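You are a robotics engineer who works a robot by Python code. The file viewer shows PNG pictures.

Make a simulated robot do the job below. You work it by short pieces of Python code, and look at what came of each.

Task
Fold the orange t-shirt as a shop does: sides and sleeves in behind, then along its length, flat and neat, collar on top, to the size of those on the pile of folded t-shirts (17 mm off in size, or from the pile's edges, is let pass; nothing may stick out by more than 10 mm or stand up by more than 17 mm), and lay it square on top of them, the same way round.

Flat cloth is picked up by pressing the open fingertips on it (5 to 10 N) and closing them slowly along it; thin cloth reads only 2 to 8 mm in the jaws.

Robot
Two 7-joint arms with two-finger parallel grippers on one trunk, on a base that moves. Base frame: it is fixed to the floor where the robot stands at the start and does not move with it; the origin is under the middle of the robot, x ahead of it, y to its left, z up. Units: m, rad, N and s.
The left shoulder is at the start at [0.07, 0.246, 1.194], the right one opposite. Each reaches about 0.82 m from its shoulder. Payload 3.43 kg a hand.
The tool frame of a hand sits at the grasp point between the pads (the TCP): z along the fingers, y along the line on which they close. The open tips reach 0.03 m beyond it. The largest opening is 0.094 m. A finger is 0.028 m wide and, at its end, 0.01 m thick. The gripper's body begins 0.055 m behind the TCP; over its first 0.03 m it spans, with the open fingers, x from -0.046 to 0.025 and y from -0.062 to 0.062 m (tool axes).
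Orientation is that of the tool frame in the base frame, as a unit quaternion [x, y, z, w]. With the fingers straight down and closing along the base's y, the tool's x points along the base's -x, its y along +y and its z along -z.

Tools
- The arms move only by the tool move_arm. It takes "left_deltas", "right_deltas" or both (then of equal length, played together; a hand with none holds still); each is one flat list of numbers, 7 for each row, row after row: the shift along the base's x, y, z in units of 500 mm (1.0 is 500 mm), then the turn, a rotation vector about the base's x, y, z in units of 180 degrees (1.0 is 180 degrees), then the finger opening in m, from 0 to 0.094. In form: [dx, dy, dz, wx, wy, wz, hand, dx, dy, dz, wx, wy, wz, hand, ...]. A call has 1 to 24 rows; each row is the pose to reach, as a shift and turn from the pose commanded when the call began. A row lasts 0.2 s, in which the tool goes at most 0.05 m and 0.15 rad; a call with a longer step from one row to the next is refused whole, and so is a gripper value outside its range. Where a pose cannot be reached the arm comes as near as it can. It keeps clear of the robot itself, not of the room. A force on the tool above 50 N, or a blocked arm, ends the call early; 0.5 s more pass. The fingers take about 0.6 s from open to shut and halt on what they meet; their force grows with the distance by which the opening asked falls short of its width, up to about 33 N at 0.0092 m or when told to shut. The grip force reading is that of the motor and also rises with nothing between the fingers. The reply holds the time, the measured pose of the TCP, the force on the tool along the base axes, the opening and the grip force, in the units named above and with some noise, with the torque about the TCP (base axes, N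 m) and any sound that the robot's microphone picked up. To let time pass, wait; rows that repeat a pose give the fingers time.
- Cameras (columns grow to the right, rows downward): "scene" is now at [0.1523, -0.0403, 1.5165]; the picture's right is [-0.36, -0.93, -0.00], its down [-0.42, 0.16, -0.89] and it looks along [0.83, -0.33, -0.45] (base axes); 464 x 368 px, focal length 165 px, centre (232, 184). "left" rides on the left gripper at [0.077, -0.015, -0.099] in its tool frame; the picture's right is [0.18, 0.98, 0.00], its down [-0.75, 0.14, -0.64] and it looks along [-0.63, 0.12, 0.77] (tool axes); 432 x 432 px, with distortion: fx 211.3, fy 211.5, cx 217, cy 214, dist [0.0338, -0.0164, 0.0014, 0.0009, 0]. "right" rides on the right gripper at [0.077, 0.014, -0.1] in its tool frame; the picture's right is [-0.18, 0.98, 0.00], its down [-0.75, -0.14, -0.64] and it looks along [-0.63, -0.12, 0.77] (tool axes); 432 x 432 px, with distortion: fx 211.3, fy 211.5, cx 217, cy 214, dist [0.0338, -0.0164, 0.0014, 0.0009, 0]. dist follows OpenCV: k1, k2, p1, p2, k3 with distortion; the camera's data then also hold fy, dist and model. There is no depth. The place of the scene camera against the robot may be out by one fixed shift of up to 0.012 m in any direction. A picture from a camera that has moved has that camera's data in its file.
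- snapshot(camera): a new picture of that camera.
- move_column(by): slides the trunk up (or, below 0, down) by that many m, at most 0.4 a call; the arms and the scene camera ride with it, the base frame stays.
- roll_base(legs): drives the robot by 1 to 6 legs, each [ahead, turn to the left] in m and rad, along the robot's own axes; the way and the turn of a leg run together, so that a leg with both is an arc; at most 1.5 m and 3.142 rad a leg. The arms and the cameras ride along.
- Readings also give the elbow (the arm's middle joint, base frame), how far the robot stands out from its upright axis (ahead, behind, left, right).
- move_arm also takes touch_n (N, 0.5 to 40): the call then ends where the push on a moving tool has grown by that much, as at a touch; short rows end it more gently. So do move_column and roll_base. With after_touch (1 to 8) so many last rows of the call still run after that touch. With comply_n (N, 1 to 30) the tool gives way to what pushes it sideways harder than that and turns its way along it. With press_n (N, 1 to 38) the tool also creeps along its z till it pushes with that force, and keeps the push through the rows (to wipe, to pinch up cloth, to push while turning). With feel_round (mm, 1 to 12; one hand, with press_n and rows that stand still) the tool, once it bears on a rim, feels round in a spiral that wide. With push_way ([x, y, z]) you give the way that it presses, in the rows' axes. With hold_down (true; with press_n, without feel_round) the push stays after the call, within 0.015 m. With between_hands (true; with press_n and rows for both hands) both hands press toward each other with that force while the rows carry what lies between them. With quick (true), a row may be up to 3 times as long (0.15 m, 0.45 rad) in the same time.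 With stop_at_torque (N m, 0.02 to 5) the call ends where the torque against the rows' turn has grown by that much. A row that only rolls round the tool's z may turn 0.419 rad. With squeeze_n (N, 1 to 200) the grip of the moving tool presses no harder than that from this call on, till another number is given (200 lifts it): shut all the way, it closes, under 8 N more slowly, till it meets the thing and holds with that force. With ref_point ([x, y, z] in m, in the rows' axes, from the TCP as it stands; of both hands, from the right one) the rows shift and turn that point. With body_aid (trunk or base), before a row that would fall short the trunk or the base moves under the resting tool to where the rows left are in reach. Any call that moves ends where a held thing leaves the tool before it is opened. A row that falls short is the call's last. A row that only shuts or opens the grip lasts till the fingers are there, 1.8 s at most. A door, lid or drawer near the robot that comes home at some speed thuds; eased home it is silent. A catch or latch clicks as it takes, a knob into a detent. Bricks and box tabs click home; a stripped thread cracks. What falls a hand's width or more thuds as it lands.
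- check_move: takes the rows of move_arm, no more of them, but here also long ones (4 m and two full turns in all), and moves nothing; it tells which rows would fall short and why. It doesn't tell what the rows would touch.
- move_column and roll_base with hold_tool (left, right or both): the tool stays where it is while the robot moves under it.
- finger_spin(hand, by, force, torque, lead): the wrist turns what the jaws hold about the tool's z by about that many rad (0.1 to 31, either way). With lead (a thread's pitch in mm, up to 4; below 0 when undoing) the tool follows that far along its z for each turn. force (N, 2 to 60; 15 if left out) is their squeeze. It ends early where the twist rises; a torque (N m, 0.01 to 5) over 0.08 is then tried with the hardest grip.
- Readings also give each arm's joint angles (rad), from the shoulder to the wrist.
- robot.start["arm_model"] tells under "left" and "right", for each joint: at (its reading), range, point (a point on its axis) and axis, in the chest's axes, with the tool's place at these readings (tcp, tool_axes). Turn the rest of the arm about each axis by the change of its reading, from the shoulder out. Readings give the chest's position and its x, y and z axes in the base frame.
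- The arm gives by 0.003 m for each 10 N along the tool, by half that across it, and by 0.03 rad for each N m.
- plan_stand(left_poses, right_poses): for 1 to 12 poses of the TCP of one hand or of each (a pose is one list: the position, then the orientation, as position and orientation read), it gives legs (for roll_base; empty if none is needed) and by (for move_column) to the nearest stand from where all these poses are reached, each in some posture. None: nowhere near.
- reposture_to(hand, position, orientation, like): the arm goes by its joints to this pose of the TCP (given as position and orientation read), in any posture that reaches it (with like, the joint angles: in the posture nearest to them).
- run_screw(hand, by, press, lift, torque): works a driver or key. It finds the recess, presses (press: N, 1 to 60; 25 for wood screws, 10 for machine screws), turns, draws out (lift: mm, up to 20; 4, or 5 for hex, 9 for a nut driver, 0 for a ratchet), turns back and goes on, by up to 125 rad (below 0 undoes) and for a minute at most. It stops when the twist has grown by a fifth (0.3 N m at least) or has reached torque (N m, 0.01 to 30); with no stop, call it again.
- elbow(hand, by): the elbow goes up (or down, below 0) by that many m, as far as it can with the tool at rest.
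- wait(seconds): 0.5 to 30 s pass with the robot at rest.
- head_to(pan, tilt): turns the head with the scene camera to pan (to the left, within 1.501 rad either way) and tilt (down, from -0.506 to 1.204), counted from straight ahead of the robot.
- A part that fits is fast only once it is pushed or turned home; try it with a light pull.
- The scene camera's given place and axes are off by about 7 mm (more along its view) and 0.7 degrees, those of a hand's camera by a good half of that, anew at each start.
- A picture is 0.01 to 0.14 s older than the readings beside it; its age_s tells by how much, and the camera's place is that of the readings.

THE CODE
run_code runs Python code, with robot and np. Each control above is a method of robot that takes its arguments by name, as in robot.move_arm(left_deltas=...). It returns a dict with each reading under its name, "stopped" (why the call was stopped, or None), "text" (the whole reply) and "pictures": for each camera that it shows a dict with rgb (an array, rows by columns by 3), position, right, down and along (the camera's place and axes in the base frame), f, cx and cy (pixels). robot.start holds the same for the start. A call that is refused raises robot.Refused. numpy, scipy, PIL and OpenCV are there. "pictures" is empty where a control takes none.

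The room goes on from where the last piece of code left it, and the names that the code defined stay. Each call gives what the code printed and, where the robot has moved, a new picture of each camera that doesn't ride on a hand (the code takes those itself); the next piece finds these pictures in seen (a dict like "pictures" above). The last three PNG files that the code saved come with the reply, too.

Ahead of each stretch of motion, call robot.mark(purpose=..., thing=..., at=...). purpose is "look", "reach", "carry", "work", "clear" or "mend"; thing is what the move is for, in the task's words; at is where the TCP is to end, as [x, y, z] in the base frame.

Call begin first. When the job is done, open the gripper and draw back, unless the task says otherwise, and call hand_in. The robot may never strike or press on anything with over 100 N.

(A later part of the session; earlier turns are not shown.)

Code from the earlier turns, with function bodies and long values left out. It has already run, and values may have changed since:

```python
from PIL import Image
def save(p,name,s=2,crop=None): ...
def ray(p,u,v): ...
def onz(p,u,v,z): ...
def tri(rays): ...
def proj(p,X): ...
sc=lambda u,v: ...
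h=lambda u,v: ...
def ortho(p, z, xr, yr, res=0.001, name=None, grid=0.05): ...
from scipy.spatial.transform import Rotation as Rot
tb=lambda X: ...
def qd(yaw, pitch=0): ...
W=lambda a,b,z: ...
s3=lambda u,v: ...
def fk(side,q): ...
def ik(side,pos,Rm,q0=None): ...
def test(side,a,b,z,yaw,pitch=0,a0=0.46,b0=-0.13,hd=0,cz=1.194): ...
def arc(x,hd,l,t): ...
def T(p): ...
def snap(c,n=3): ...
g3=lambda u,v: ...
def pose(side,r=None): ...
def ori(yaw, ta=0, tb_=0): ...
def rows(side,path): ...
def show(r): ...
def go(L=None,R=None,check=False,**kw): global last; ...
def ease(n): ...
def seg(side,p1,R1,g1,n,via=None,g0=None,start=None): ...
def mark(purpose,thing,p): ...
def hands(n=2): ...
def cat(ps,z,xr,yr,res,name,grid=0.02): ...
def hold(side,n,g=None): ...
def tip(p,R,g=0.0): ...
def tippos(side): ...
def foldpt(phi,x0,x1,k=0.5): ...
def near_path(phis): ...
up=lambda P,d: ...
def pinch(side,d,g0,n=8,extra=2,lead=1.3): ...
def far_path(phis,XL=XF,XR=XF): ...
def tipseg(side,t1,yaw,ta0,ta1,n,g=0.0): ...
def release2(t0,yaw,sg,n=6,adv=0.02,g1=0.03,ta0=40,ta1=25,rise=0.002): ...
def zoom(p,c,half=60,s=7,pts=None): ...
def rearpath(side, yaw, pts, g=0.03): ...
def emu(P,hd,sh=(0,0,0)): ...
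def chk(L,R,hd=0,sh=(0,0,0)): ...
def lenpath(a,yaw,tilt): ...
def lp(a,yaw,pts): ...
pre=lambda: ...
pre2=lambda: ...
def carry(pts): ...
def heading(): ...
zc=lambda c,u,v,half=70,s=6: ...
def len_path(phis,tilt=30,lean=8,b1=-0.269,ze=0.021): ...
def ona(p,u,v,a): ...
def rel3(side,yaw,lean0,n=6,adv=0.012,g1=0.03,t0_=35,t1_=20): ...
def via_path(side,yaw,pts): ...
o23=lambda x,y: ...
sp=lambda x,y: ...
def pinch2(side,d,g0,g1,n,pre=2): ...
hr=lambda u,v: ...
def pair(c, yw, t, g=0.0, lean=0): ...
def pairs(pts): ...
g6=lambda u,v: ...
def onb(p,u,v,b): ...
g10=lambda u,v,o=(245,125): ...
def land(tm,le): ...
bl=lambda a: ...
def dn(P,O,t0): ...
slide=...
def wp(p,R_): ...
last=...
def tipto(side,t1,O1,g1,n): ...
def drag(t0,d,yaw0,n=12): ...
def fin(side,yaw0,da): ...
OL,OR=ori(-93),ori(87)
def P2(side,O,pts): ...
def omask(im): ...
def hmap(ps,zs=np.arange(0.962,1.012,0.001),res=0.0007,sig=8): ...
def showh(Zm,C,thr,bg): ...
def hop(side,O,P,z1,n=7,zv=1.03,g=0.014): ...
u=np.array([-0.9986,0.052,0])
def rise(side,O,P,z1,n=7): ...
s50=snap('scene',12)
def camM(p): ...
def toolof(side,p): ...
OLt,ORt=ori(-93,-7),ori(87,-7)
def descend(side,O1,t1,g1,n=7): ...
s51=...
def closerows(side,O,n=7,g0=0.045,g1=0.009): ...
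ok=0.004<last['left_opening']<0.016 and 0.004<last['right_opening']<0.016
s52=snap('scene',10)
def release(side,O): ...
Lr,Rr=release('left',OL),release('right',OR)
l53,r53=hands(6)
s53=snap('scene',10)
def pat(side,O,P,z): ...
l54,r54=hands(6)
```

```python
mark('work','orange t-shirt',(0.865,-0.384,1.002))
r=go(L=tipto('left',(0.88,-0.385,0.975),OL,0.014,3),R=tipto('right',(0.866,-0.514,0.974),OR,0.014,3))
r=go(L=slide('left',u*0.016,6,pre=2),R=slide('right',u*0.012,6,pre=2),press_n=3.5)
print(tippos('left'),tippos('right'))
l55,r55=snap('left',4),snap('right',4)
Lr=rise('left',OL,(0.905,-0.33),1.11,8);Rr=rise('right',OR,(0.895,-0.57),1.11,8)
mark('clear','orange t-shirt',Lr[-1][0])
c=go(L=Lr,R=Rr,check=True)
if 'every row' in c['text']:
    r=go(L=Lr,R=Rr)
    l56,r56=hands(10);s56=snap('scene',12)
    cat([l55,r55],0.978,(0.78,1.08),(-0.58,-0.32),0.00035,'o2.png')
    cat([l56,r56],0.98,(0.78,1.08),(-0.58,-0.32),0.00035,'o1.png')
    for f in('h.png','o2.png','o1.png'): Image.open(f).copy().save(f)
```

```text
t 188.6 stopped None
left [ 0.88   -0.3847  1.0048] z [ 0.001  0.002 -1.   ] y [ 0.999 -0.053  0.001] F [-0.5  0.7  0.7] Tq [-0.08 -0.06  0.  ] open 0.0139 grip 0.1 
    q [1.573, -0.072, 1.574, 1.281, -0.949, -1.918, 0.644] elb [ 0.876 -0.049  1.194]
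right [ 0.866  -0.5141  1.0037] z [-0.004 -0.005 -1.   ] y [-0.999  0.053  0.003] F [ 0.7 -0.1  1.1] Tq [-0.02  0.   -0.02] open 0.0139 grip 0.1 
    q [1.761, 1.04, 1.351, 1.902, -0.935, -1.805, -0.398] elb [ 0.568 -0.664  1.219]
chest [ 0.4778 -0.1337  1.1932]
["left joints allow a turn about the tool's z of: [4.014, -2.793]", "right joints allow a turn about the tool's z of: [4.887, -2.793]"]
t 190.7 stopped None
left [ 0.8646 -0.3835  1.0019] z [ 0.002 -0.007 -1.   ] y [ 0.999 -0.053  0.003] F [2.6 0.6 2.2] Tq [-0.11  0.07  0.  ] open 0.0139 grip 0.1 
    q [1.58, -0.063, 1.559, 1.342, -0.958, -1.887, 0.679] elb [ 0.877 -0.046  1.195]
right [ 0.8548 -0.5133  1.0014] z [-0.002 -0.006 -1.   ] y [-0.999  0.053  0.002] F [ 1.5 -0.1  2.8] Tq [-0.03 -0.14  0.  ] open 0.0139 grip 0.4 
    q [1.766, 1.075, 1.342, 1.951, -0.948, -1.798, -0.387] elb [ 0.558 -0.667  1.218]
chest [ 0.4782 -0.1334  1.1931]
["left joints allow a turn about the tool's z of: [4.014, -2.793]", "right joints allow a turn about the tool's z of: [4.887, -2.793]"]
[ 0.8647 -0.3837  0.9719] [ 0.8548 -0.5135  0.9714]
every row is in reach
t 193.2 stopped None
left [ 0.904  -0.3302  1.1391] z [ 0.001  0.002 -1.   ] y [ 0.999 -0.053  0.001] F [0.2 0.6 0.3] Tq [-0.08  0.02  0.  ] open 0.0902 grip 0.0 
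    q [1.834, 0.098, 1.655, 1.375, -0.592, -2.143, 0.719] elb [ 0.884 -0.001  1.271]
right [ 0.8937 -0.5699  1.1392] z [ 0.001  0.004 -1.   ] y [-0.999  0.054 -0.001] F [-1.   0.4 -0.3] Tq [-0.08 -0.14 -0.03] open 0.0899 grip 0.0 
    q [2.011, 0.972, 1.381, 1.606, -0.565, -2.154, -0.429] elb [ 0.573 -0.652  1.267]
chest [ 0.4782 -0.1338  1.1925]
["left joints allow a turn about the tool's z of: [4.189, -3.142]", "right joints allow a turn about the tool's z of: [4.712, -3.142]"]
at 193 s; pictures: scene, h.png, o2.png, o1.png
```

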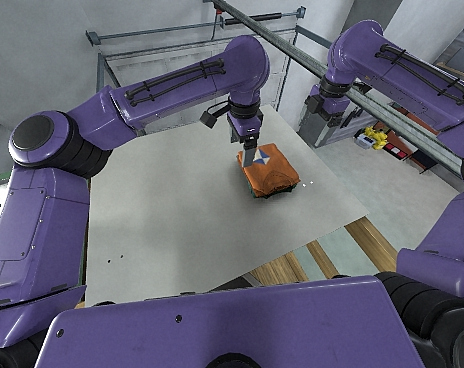

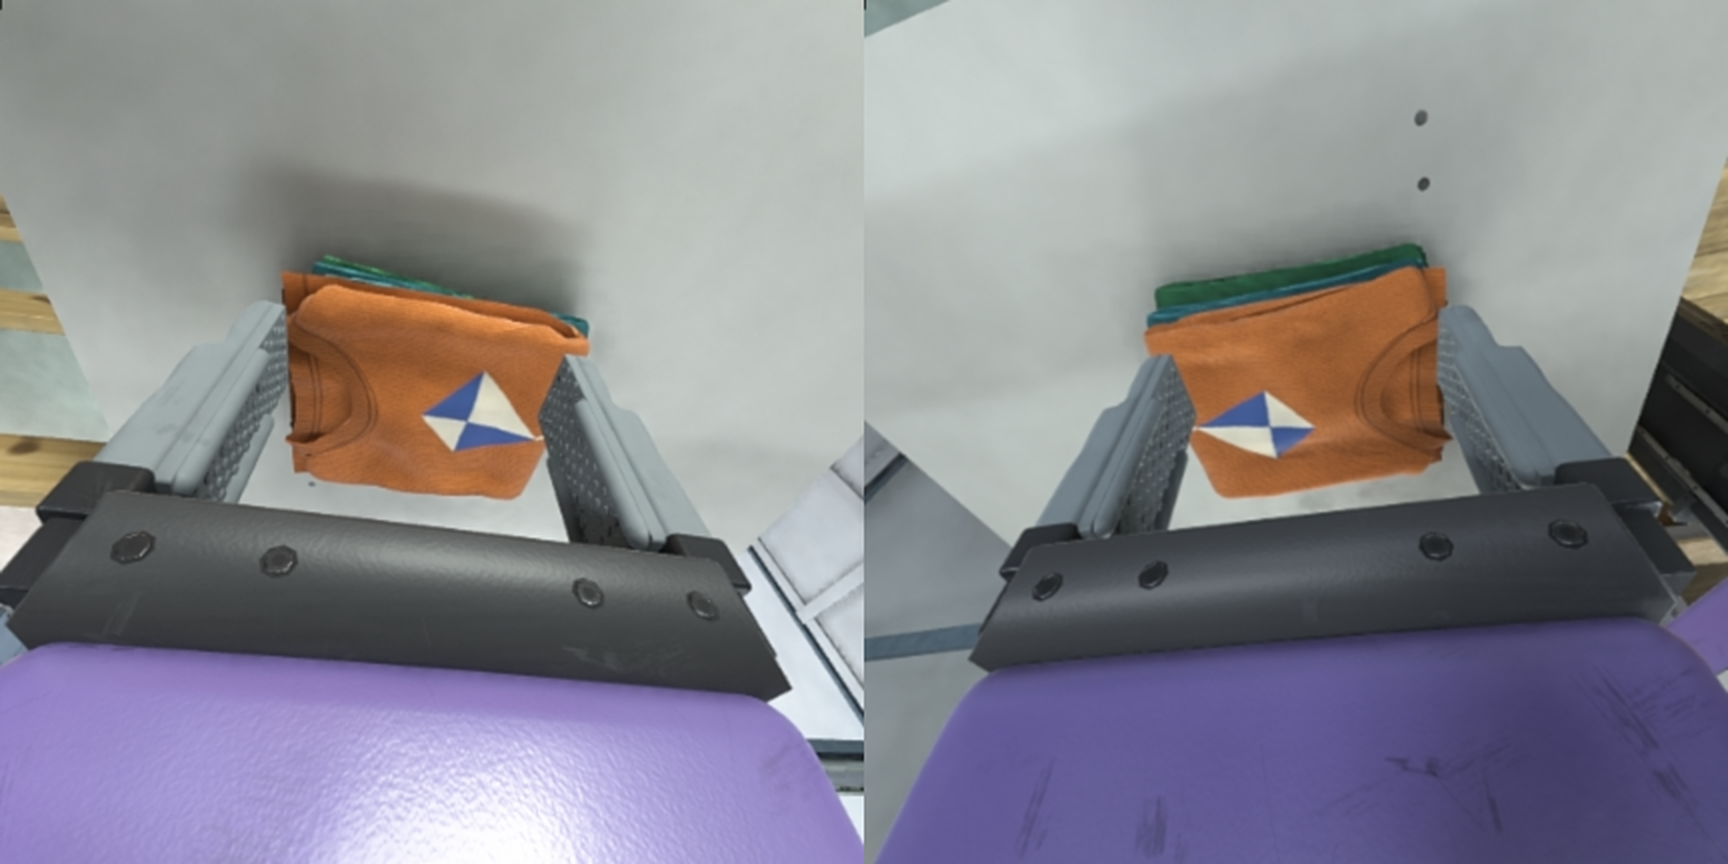

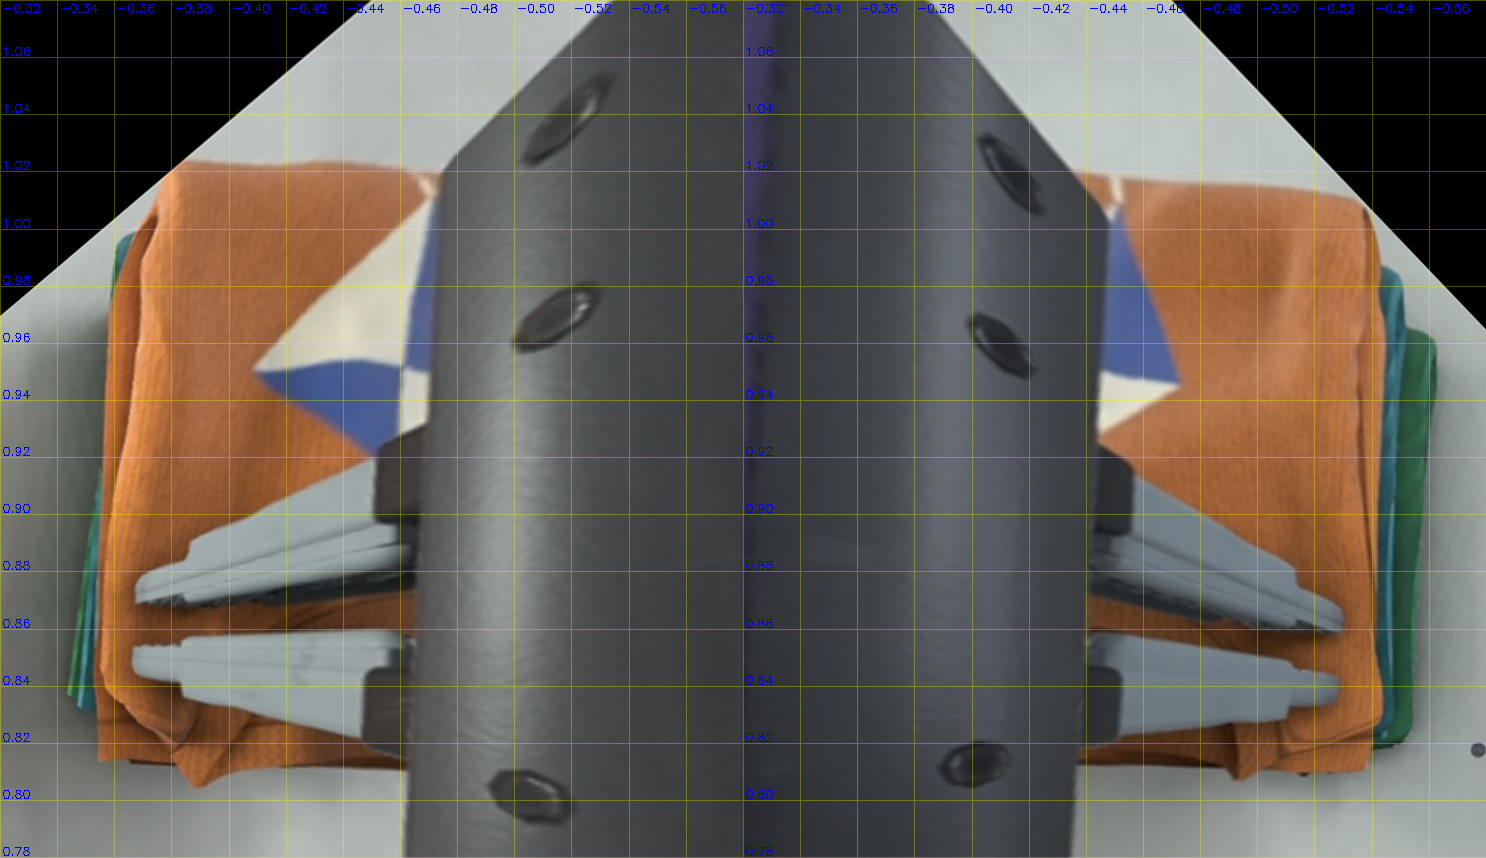

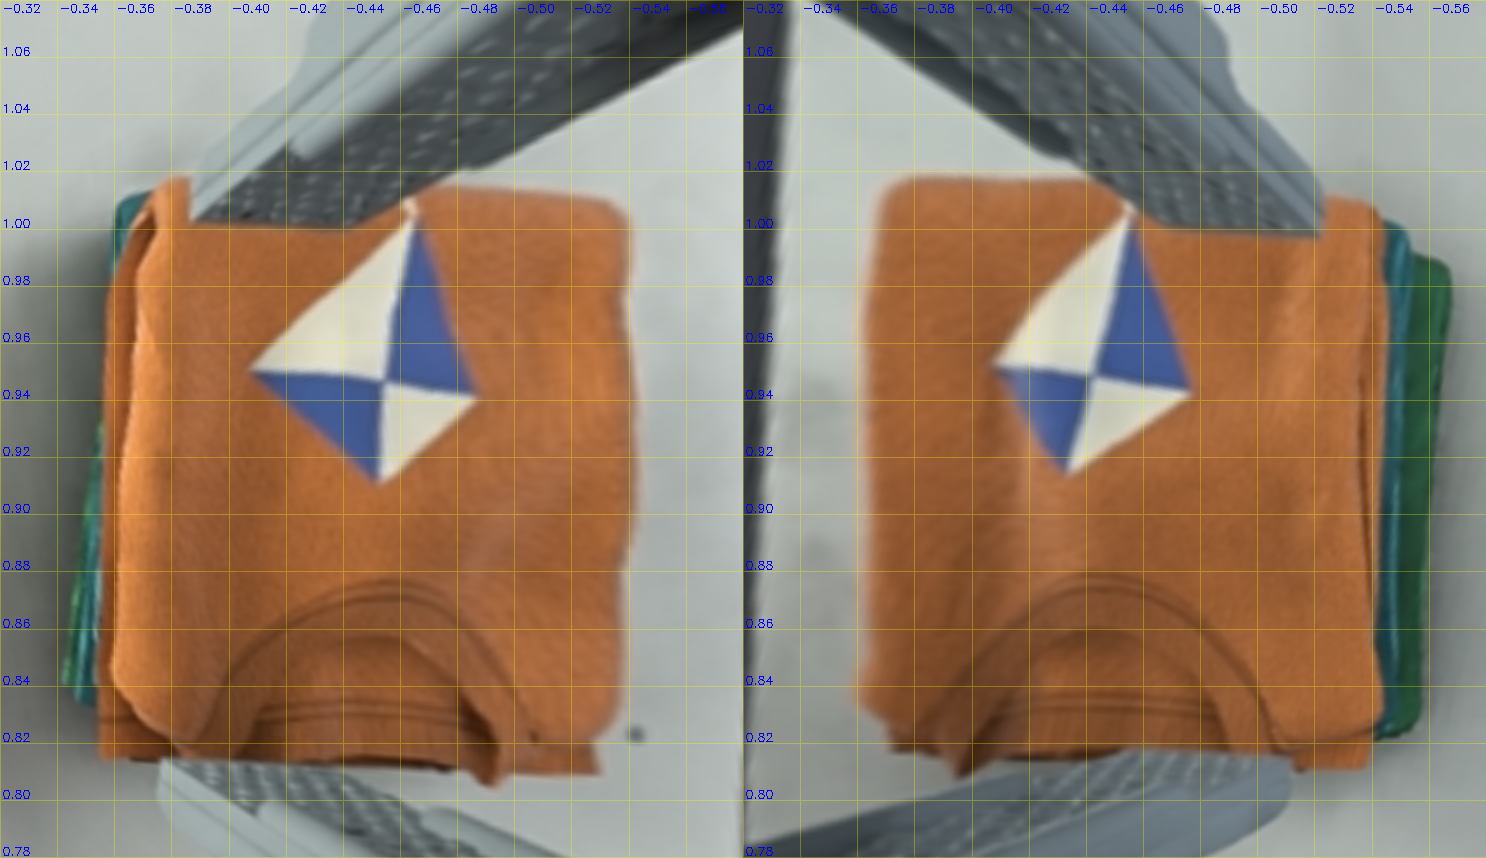

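```python
l56,r56=snap('left',16),snap('right',16)
XR,YR=(0.79,1.04),(-0.56,-0.34)
Zm,C=hmap([l56,r56],sig=10)
showh(Zm,C,0.25,ortho(l56,0.985,XR,YR,0.0007))
a=zoom(l56,(215,190),85,5);b=zoom(r56,(215,190),85,5)
Image.fromarray(np.hstack([a,b])).save('z.png')
Image.fromarray(zoom(s56,(270,170),45,11)).save('s.png')
```

```text
at 193 s; pictures: hm.png, z.png, s.png
```

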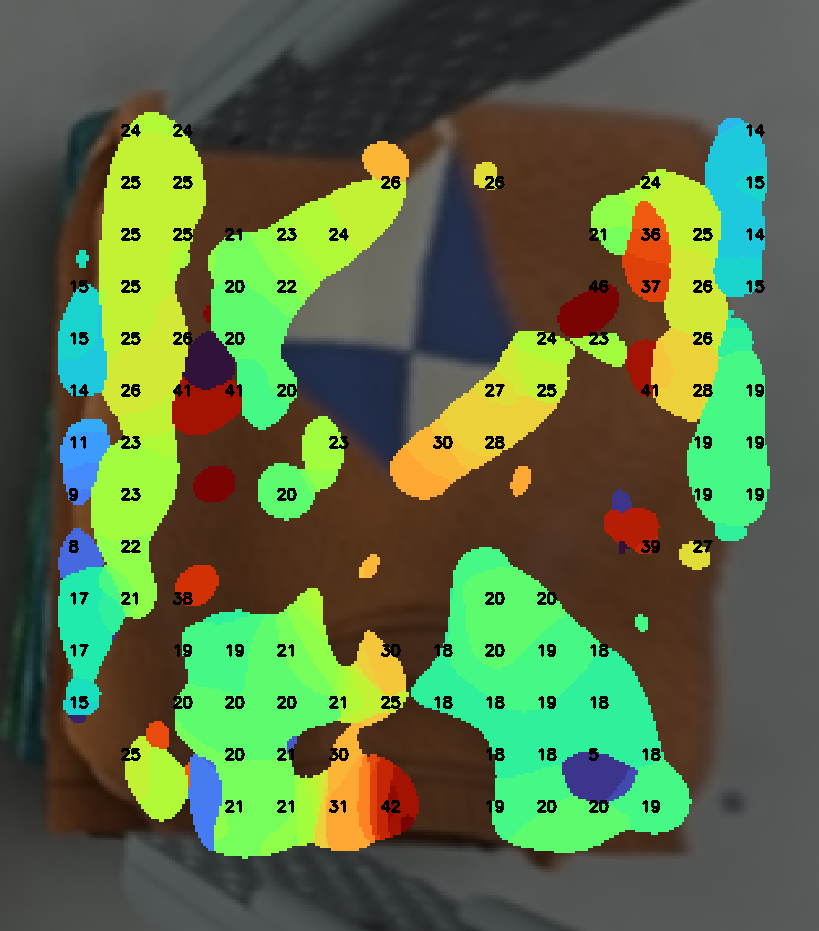

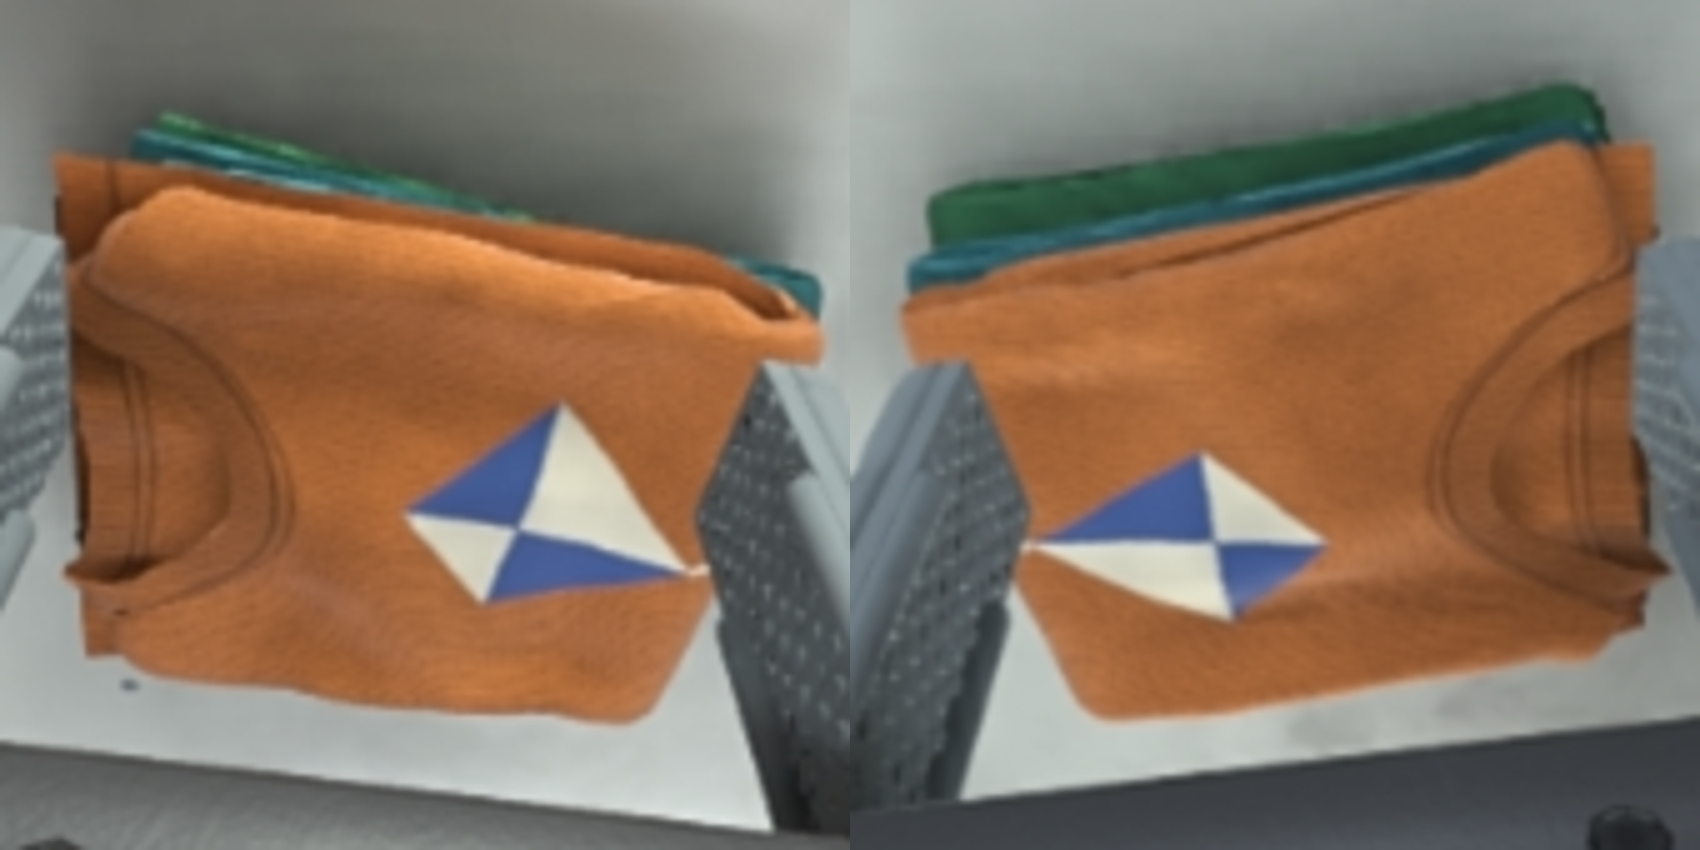

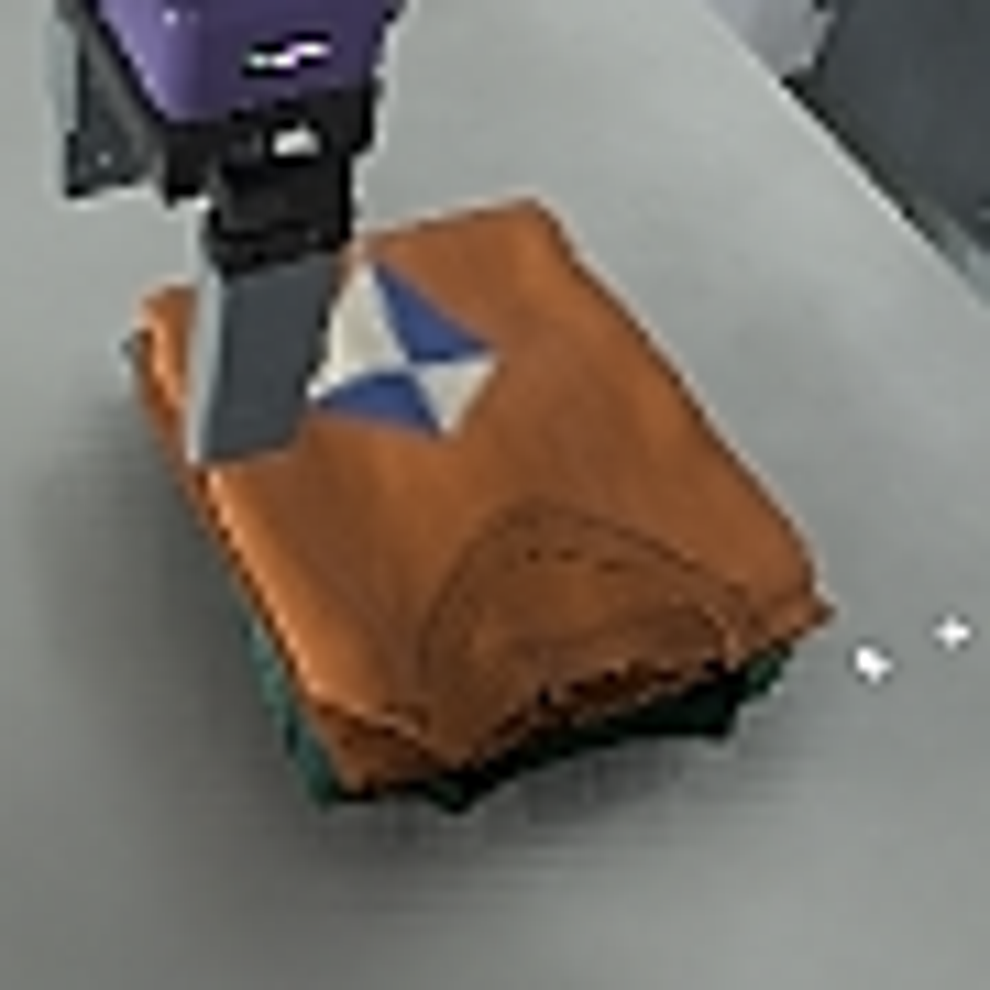

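```python
Lp=descend('left',OL,(0.906,-0.446,0.981),0.026,8)
Rp=tipto('right',(0.885,-0.64,1.12),OR,0.09,6);Rp+= [Rp[-1]]*2
c=go(L=Lp,R=Rp,check=True)
if 'every row' in c['text']:
    mark('work','orange t-shirt',Lp[-1][0])
    r=go(L=Lp,R=Rp)
    r=go(L=hold('left',5,0.026),press_n=6)
    print(tippos('left'))
    t0=tippos('left');t1=np.array([0.895,-0.29,1.125]);c1=np.array([t0[0],t0[1],1.07]);c2=np.array([0.9,-0.38,1.125]);Lr=[]
    for s in ease(9):
        t=(1-s)**3*t0+3*s*(1-s)**2*c1+3*s*s*(1-s)*c2+s**3*t1
        Lr.append(tip(t,OL,float(0.026+0.064*np.clip((t[2]-1.01)/0.08,0,1))))
    mark('clear','orange t-shirt',Lr[-1][0])
    c=go(L=Lr,check=True)
    if 'every row' in c['text']:
        r=go(L=Lr)
        l57,r57=hands(16);s57=snap('scene',12)
        Zm,C=hmap([l57,r57],sig=10)
        showh(Zm,C,0.25,ortho(l57,0.985,XR,YR,0.0007))
        cat([l57,r57],0.98,(0.78,1.08),(-0.58,-0.32),0.00035,'o1.png')
        for f in('h.png','hm.png','o1.png'): Image.open(f).copy().save(f)
```

```text
every row is in reach
t 195.4 stopped None
left [ 0.9063 -0.4462  1.011 ] z [-0.003  0.002 -1.   ] y [ 0.999 -0.053 -0.003] F [-0.3  0.2  0.6] Tq [-0.02 -0.05  0.01] open 0.0262 grip 0.2 
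    q [1.58, -0.375, 1.585, 0.744, -0.942, -1.934, 0.417] elb [ 0.825 -0.121  1.197]
right [ 0.8846 -0.6401  1.1503] z [-0.002 -0.003 -1.   ] y [-0.999  0.053  0.002] F [ 0.2  0.5 -0.5] Tq [-0.05  0.03 -0.01] open 0.0899 grip 0.0 
    q [1.998, 1.031, 1.403, 1.471, -0.565, -2.251, -0.559] elb [ 0.56  -0.659  1.261]
chest [ 0.4778 -0.1337  1.1936]
["left joints allow a turn about the tool's z of: [3.316, -2.443]", "right joints allow a turn about the tool's z of: [4.887, -2.793]"]
t 196.7 stopped None
left [ 0.9062 -0.4462  1.006 ] z [-0.003  0.002 -1.   ] y [ 0.999 -0.053 -0.003] F [0.3 0.7 1.8] Tq [-0.07  0.03  0.  ] open 0.0262 grip 0.2 
    q [1.573, -0.374, 1.576, 0.745, -0.948, -1.922, 0.41] elb [ 0.824 -0.12   1.194]
right [ 0.8845 -0.6401  1.1503] z [-0.002 -0.003 -1.   ] y [-0.999  0.053  0.002] F [-0.   0.3 -0.5] Tq [-0.02  0.   -0.01] open 0.0899 grip 0.0 
    q [1.998, 1.031, 1.403, 1.471, -0.565, -2.251, -0.559] elb [ 0.56  -0.659  1.261]
chest [ 0.4776 -0.1338  1.1936]
["left joints allow a turn about the tool's z of: [3.491, -2.618]"]
[ 0.9061 -0.4462  0.976 ]
every row is in reach
t 199.1 stopped None
left [ 0.8947 -0.29    1.1538] z [-0.001 -0.002 -1.   ] y [ 0.999 -0.053 -0.001] F [-0.5  0.3 -0.1] Tq [-0.04 -0.07 -0.01] open 0.0901 grip 0.1 
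    q [1.859, 0.237, 1.676, 1.55, -0.532, -2.166, 0.78] elb [0.891 0.04  1.278]
right [ 0.8847 -0.6403  1.15  ] z [-0.002 -0.003 -1.   ] y [-0.999  0.053  0.002] F [-0.1  0.2  0.1] Tq [-0.02  0.   -0.01] open 0.0899 grip 0.0 
    q [2.0, 1.03, 1.403, 1.471, -0.564, -2.253, -0.559] elb [ 0.56  -0.659  1.261]
chest [ 0.4779 -0.134   1.1931]
["left joints allow a turn about the tool's z of: [4.363, -3.316]"]
at 199 s; pictures: scene, h.png, hm.png, o1.png
```

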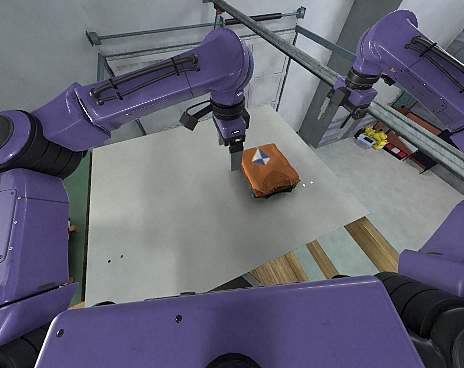

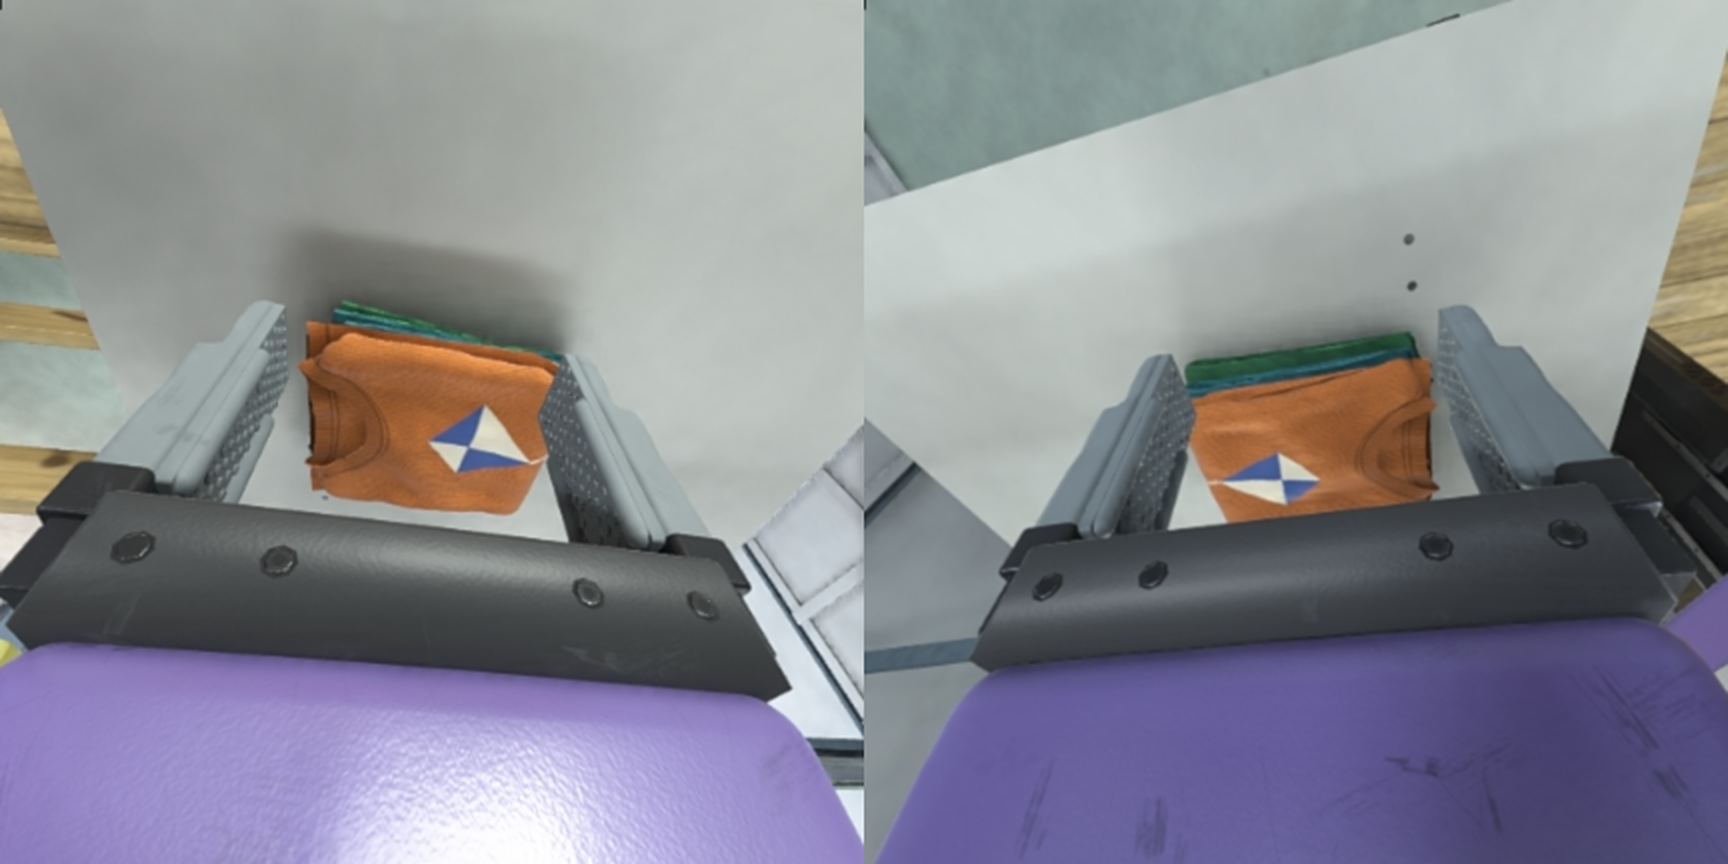

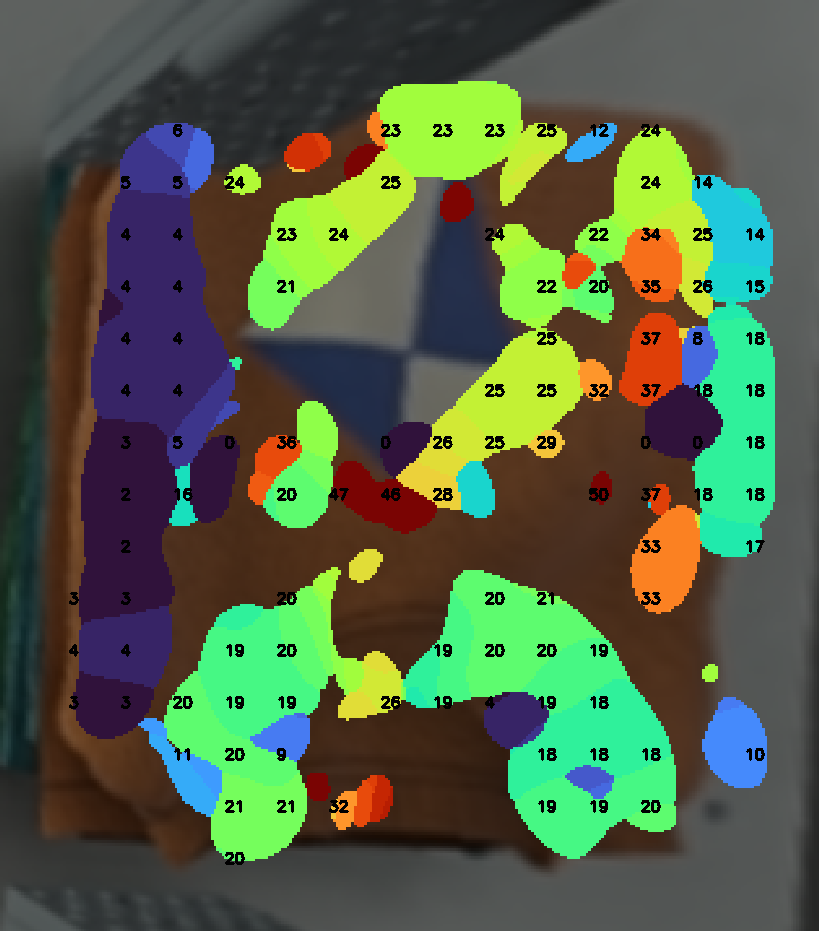

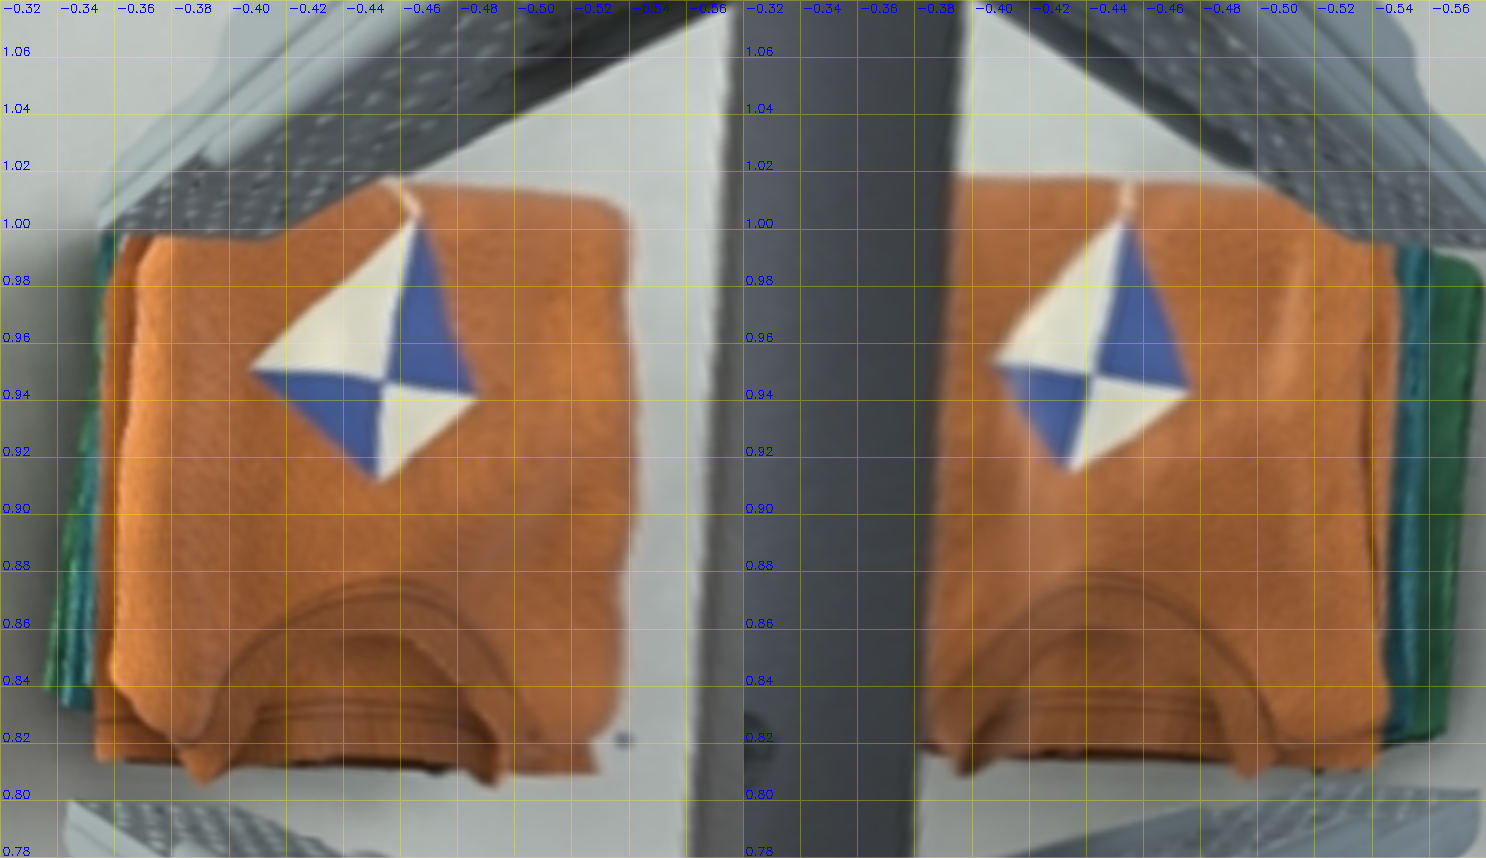

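```python
cat([l56,l57,r56,r57],0.955,(0.78,1.06),(-0.58,-0.32),0.0006,'o2.png')
cat([l57,r57],0.972,(0.78,1.06),(-0.58,-0.32),0.0004,'o3.png')
Image.fromarray(zoom(s57,(270,170),45,11)).save('s.png')
for f in('o2.png','o3.png','s.png'): Image.open(f).copy().save(f)
```

```text
at 199 s; pictures: o2.png, o3.png, s.png
```

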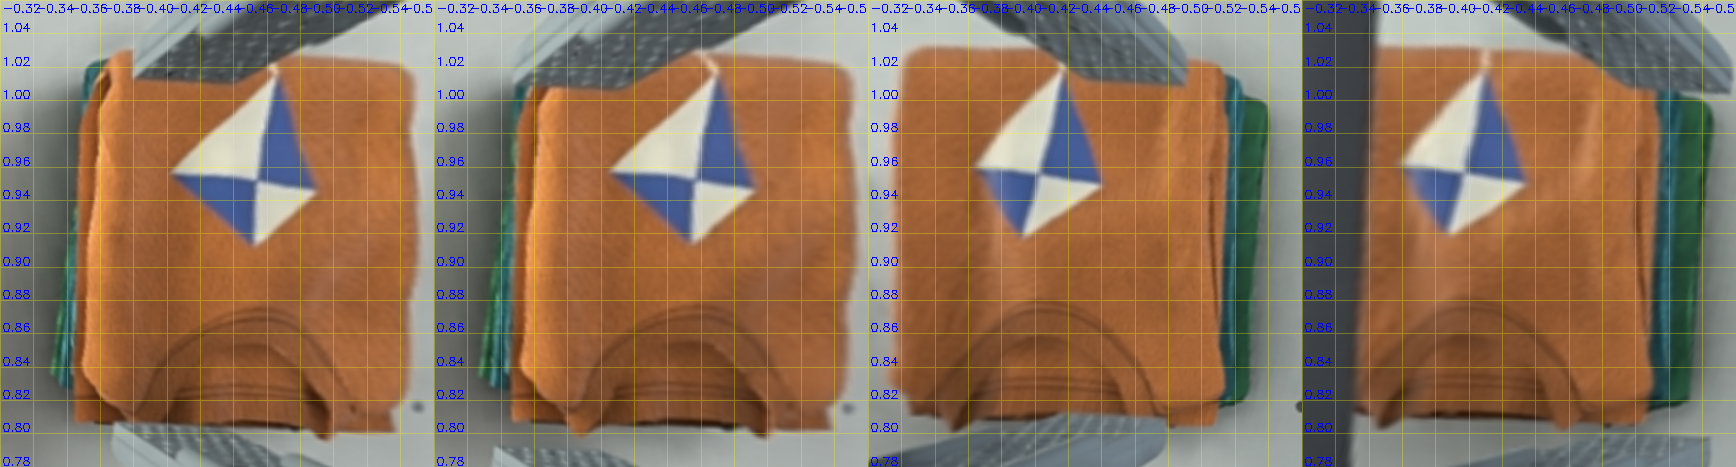

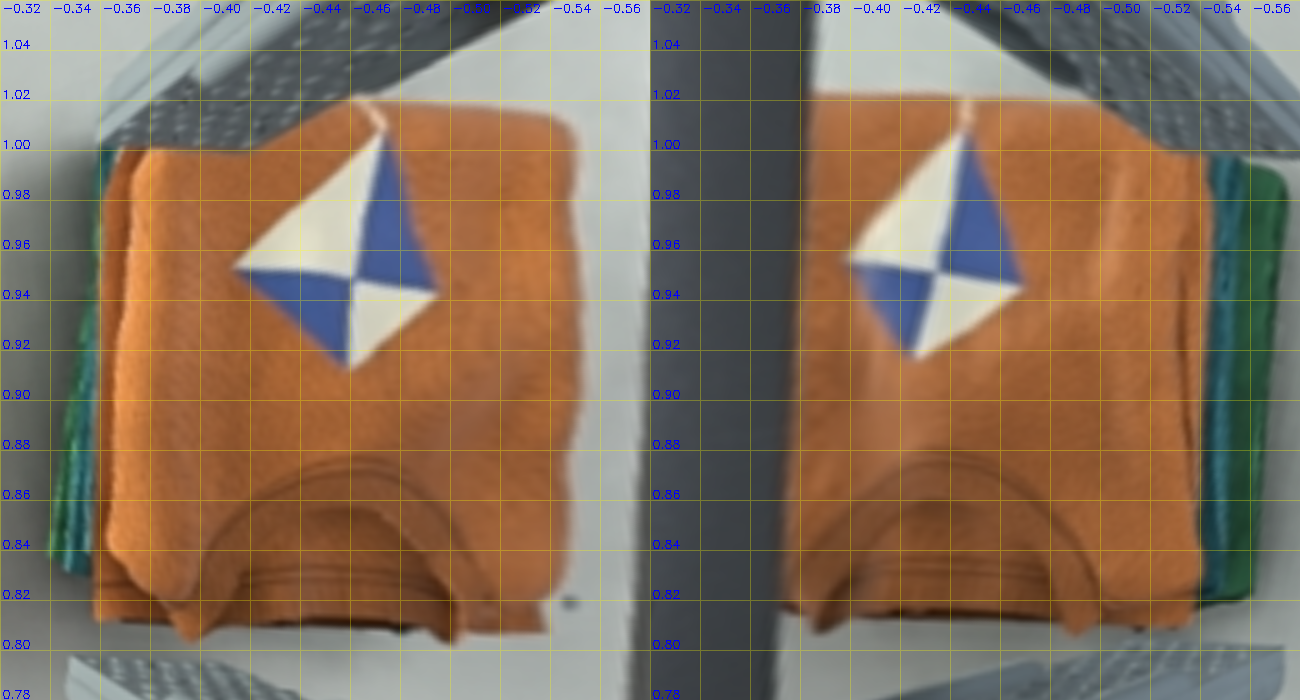

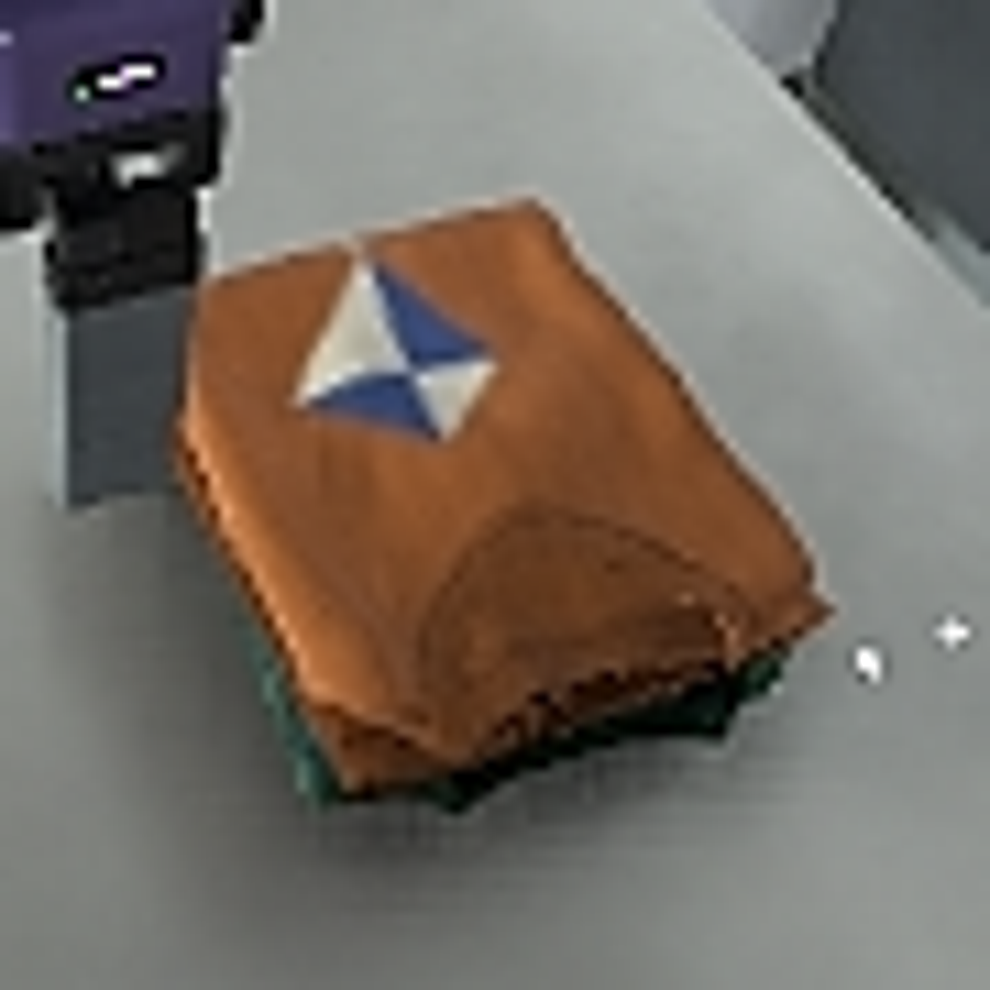

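Request:
hand_in()

```text
Handed in.
```

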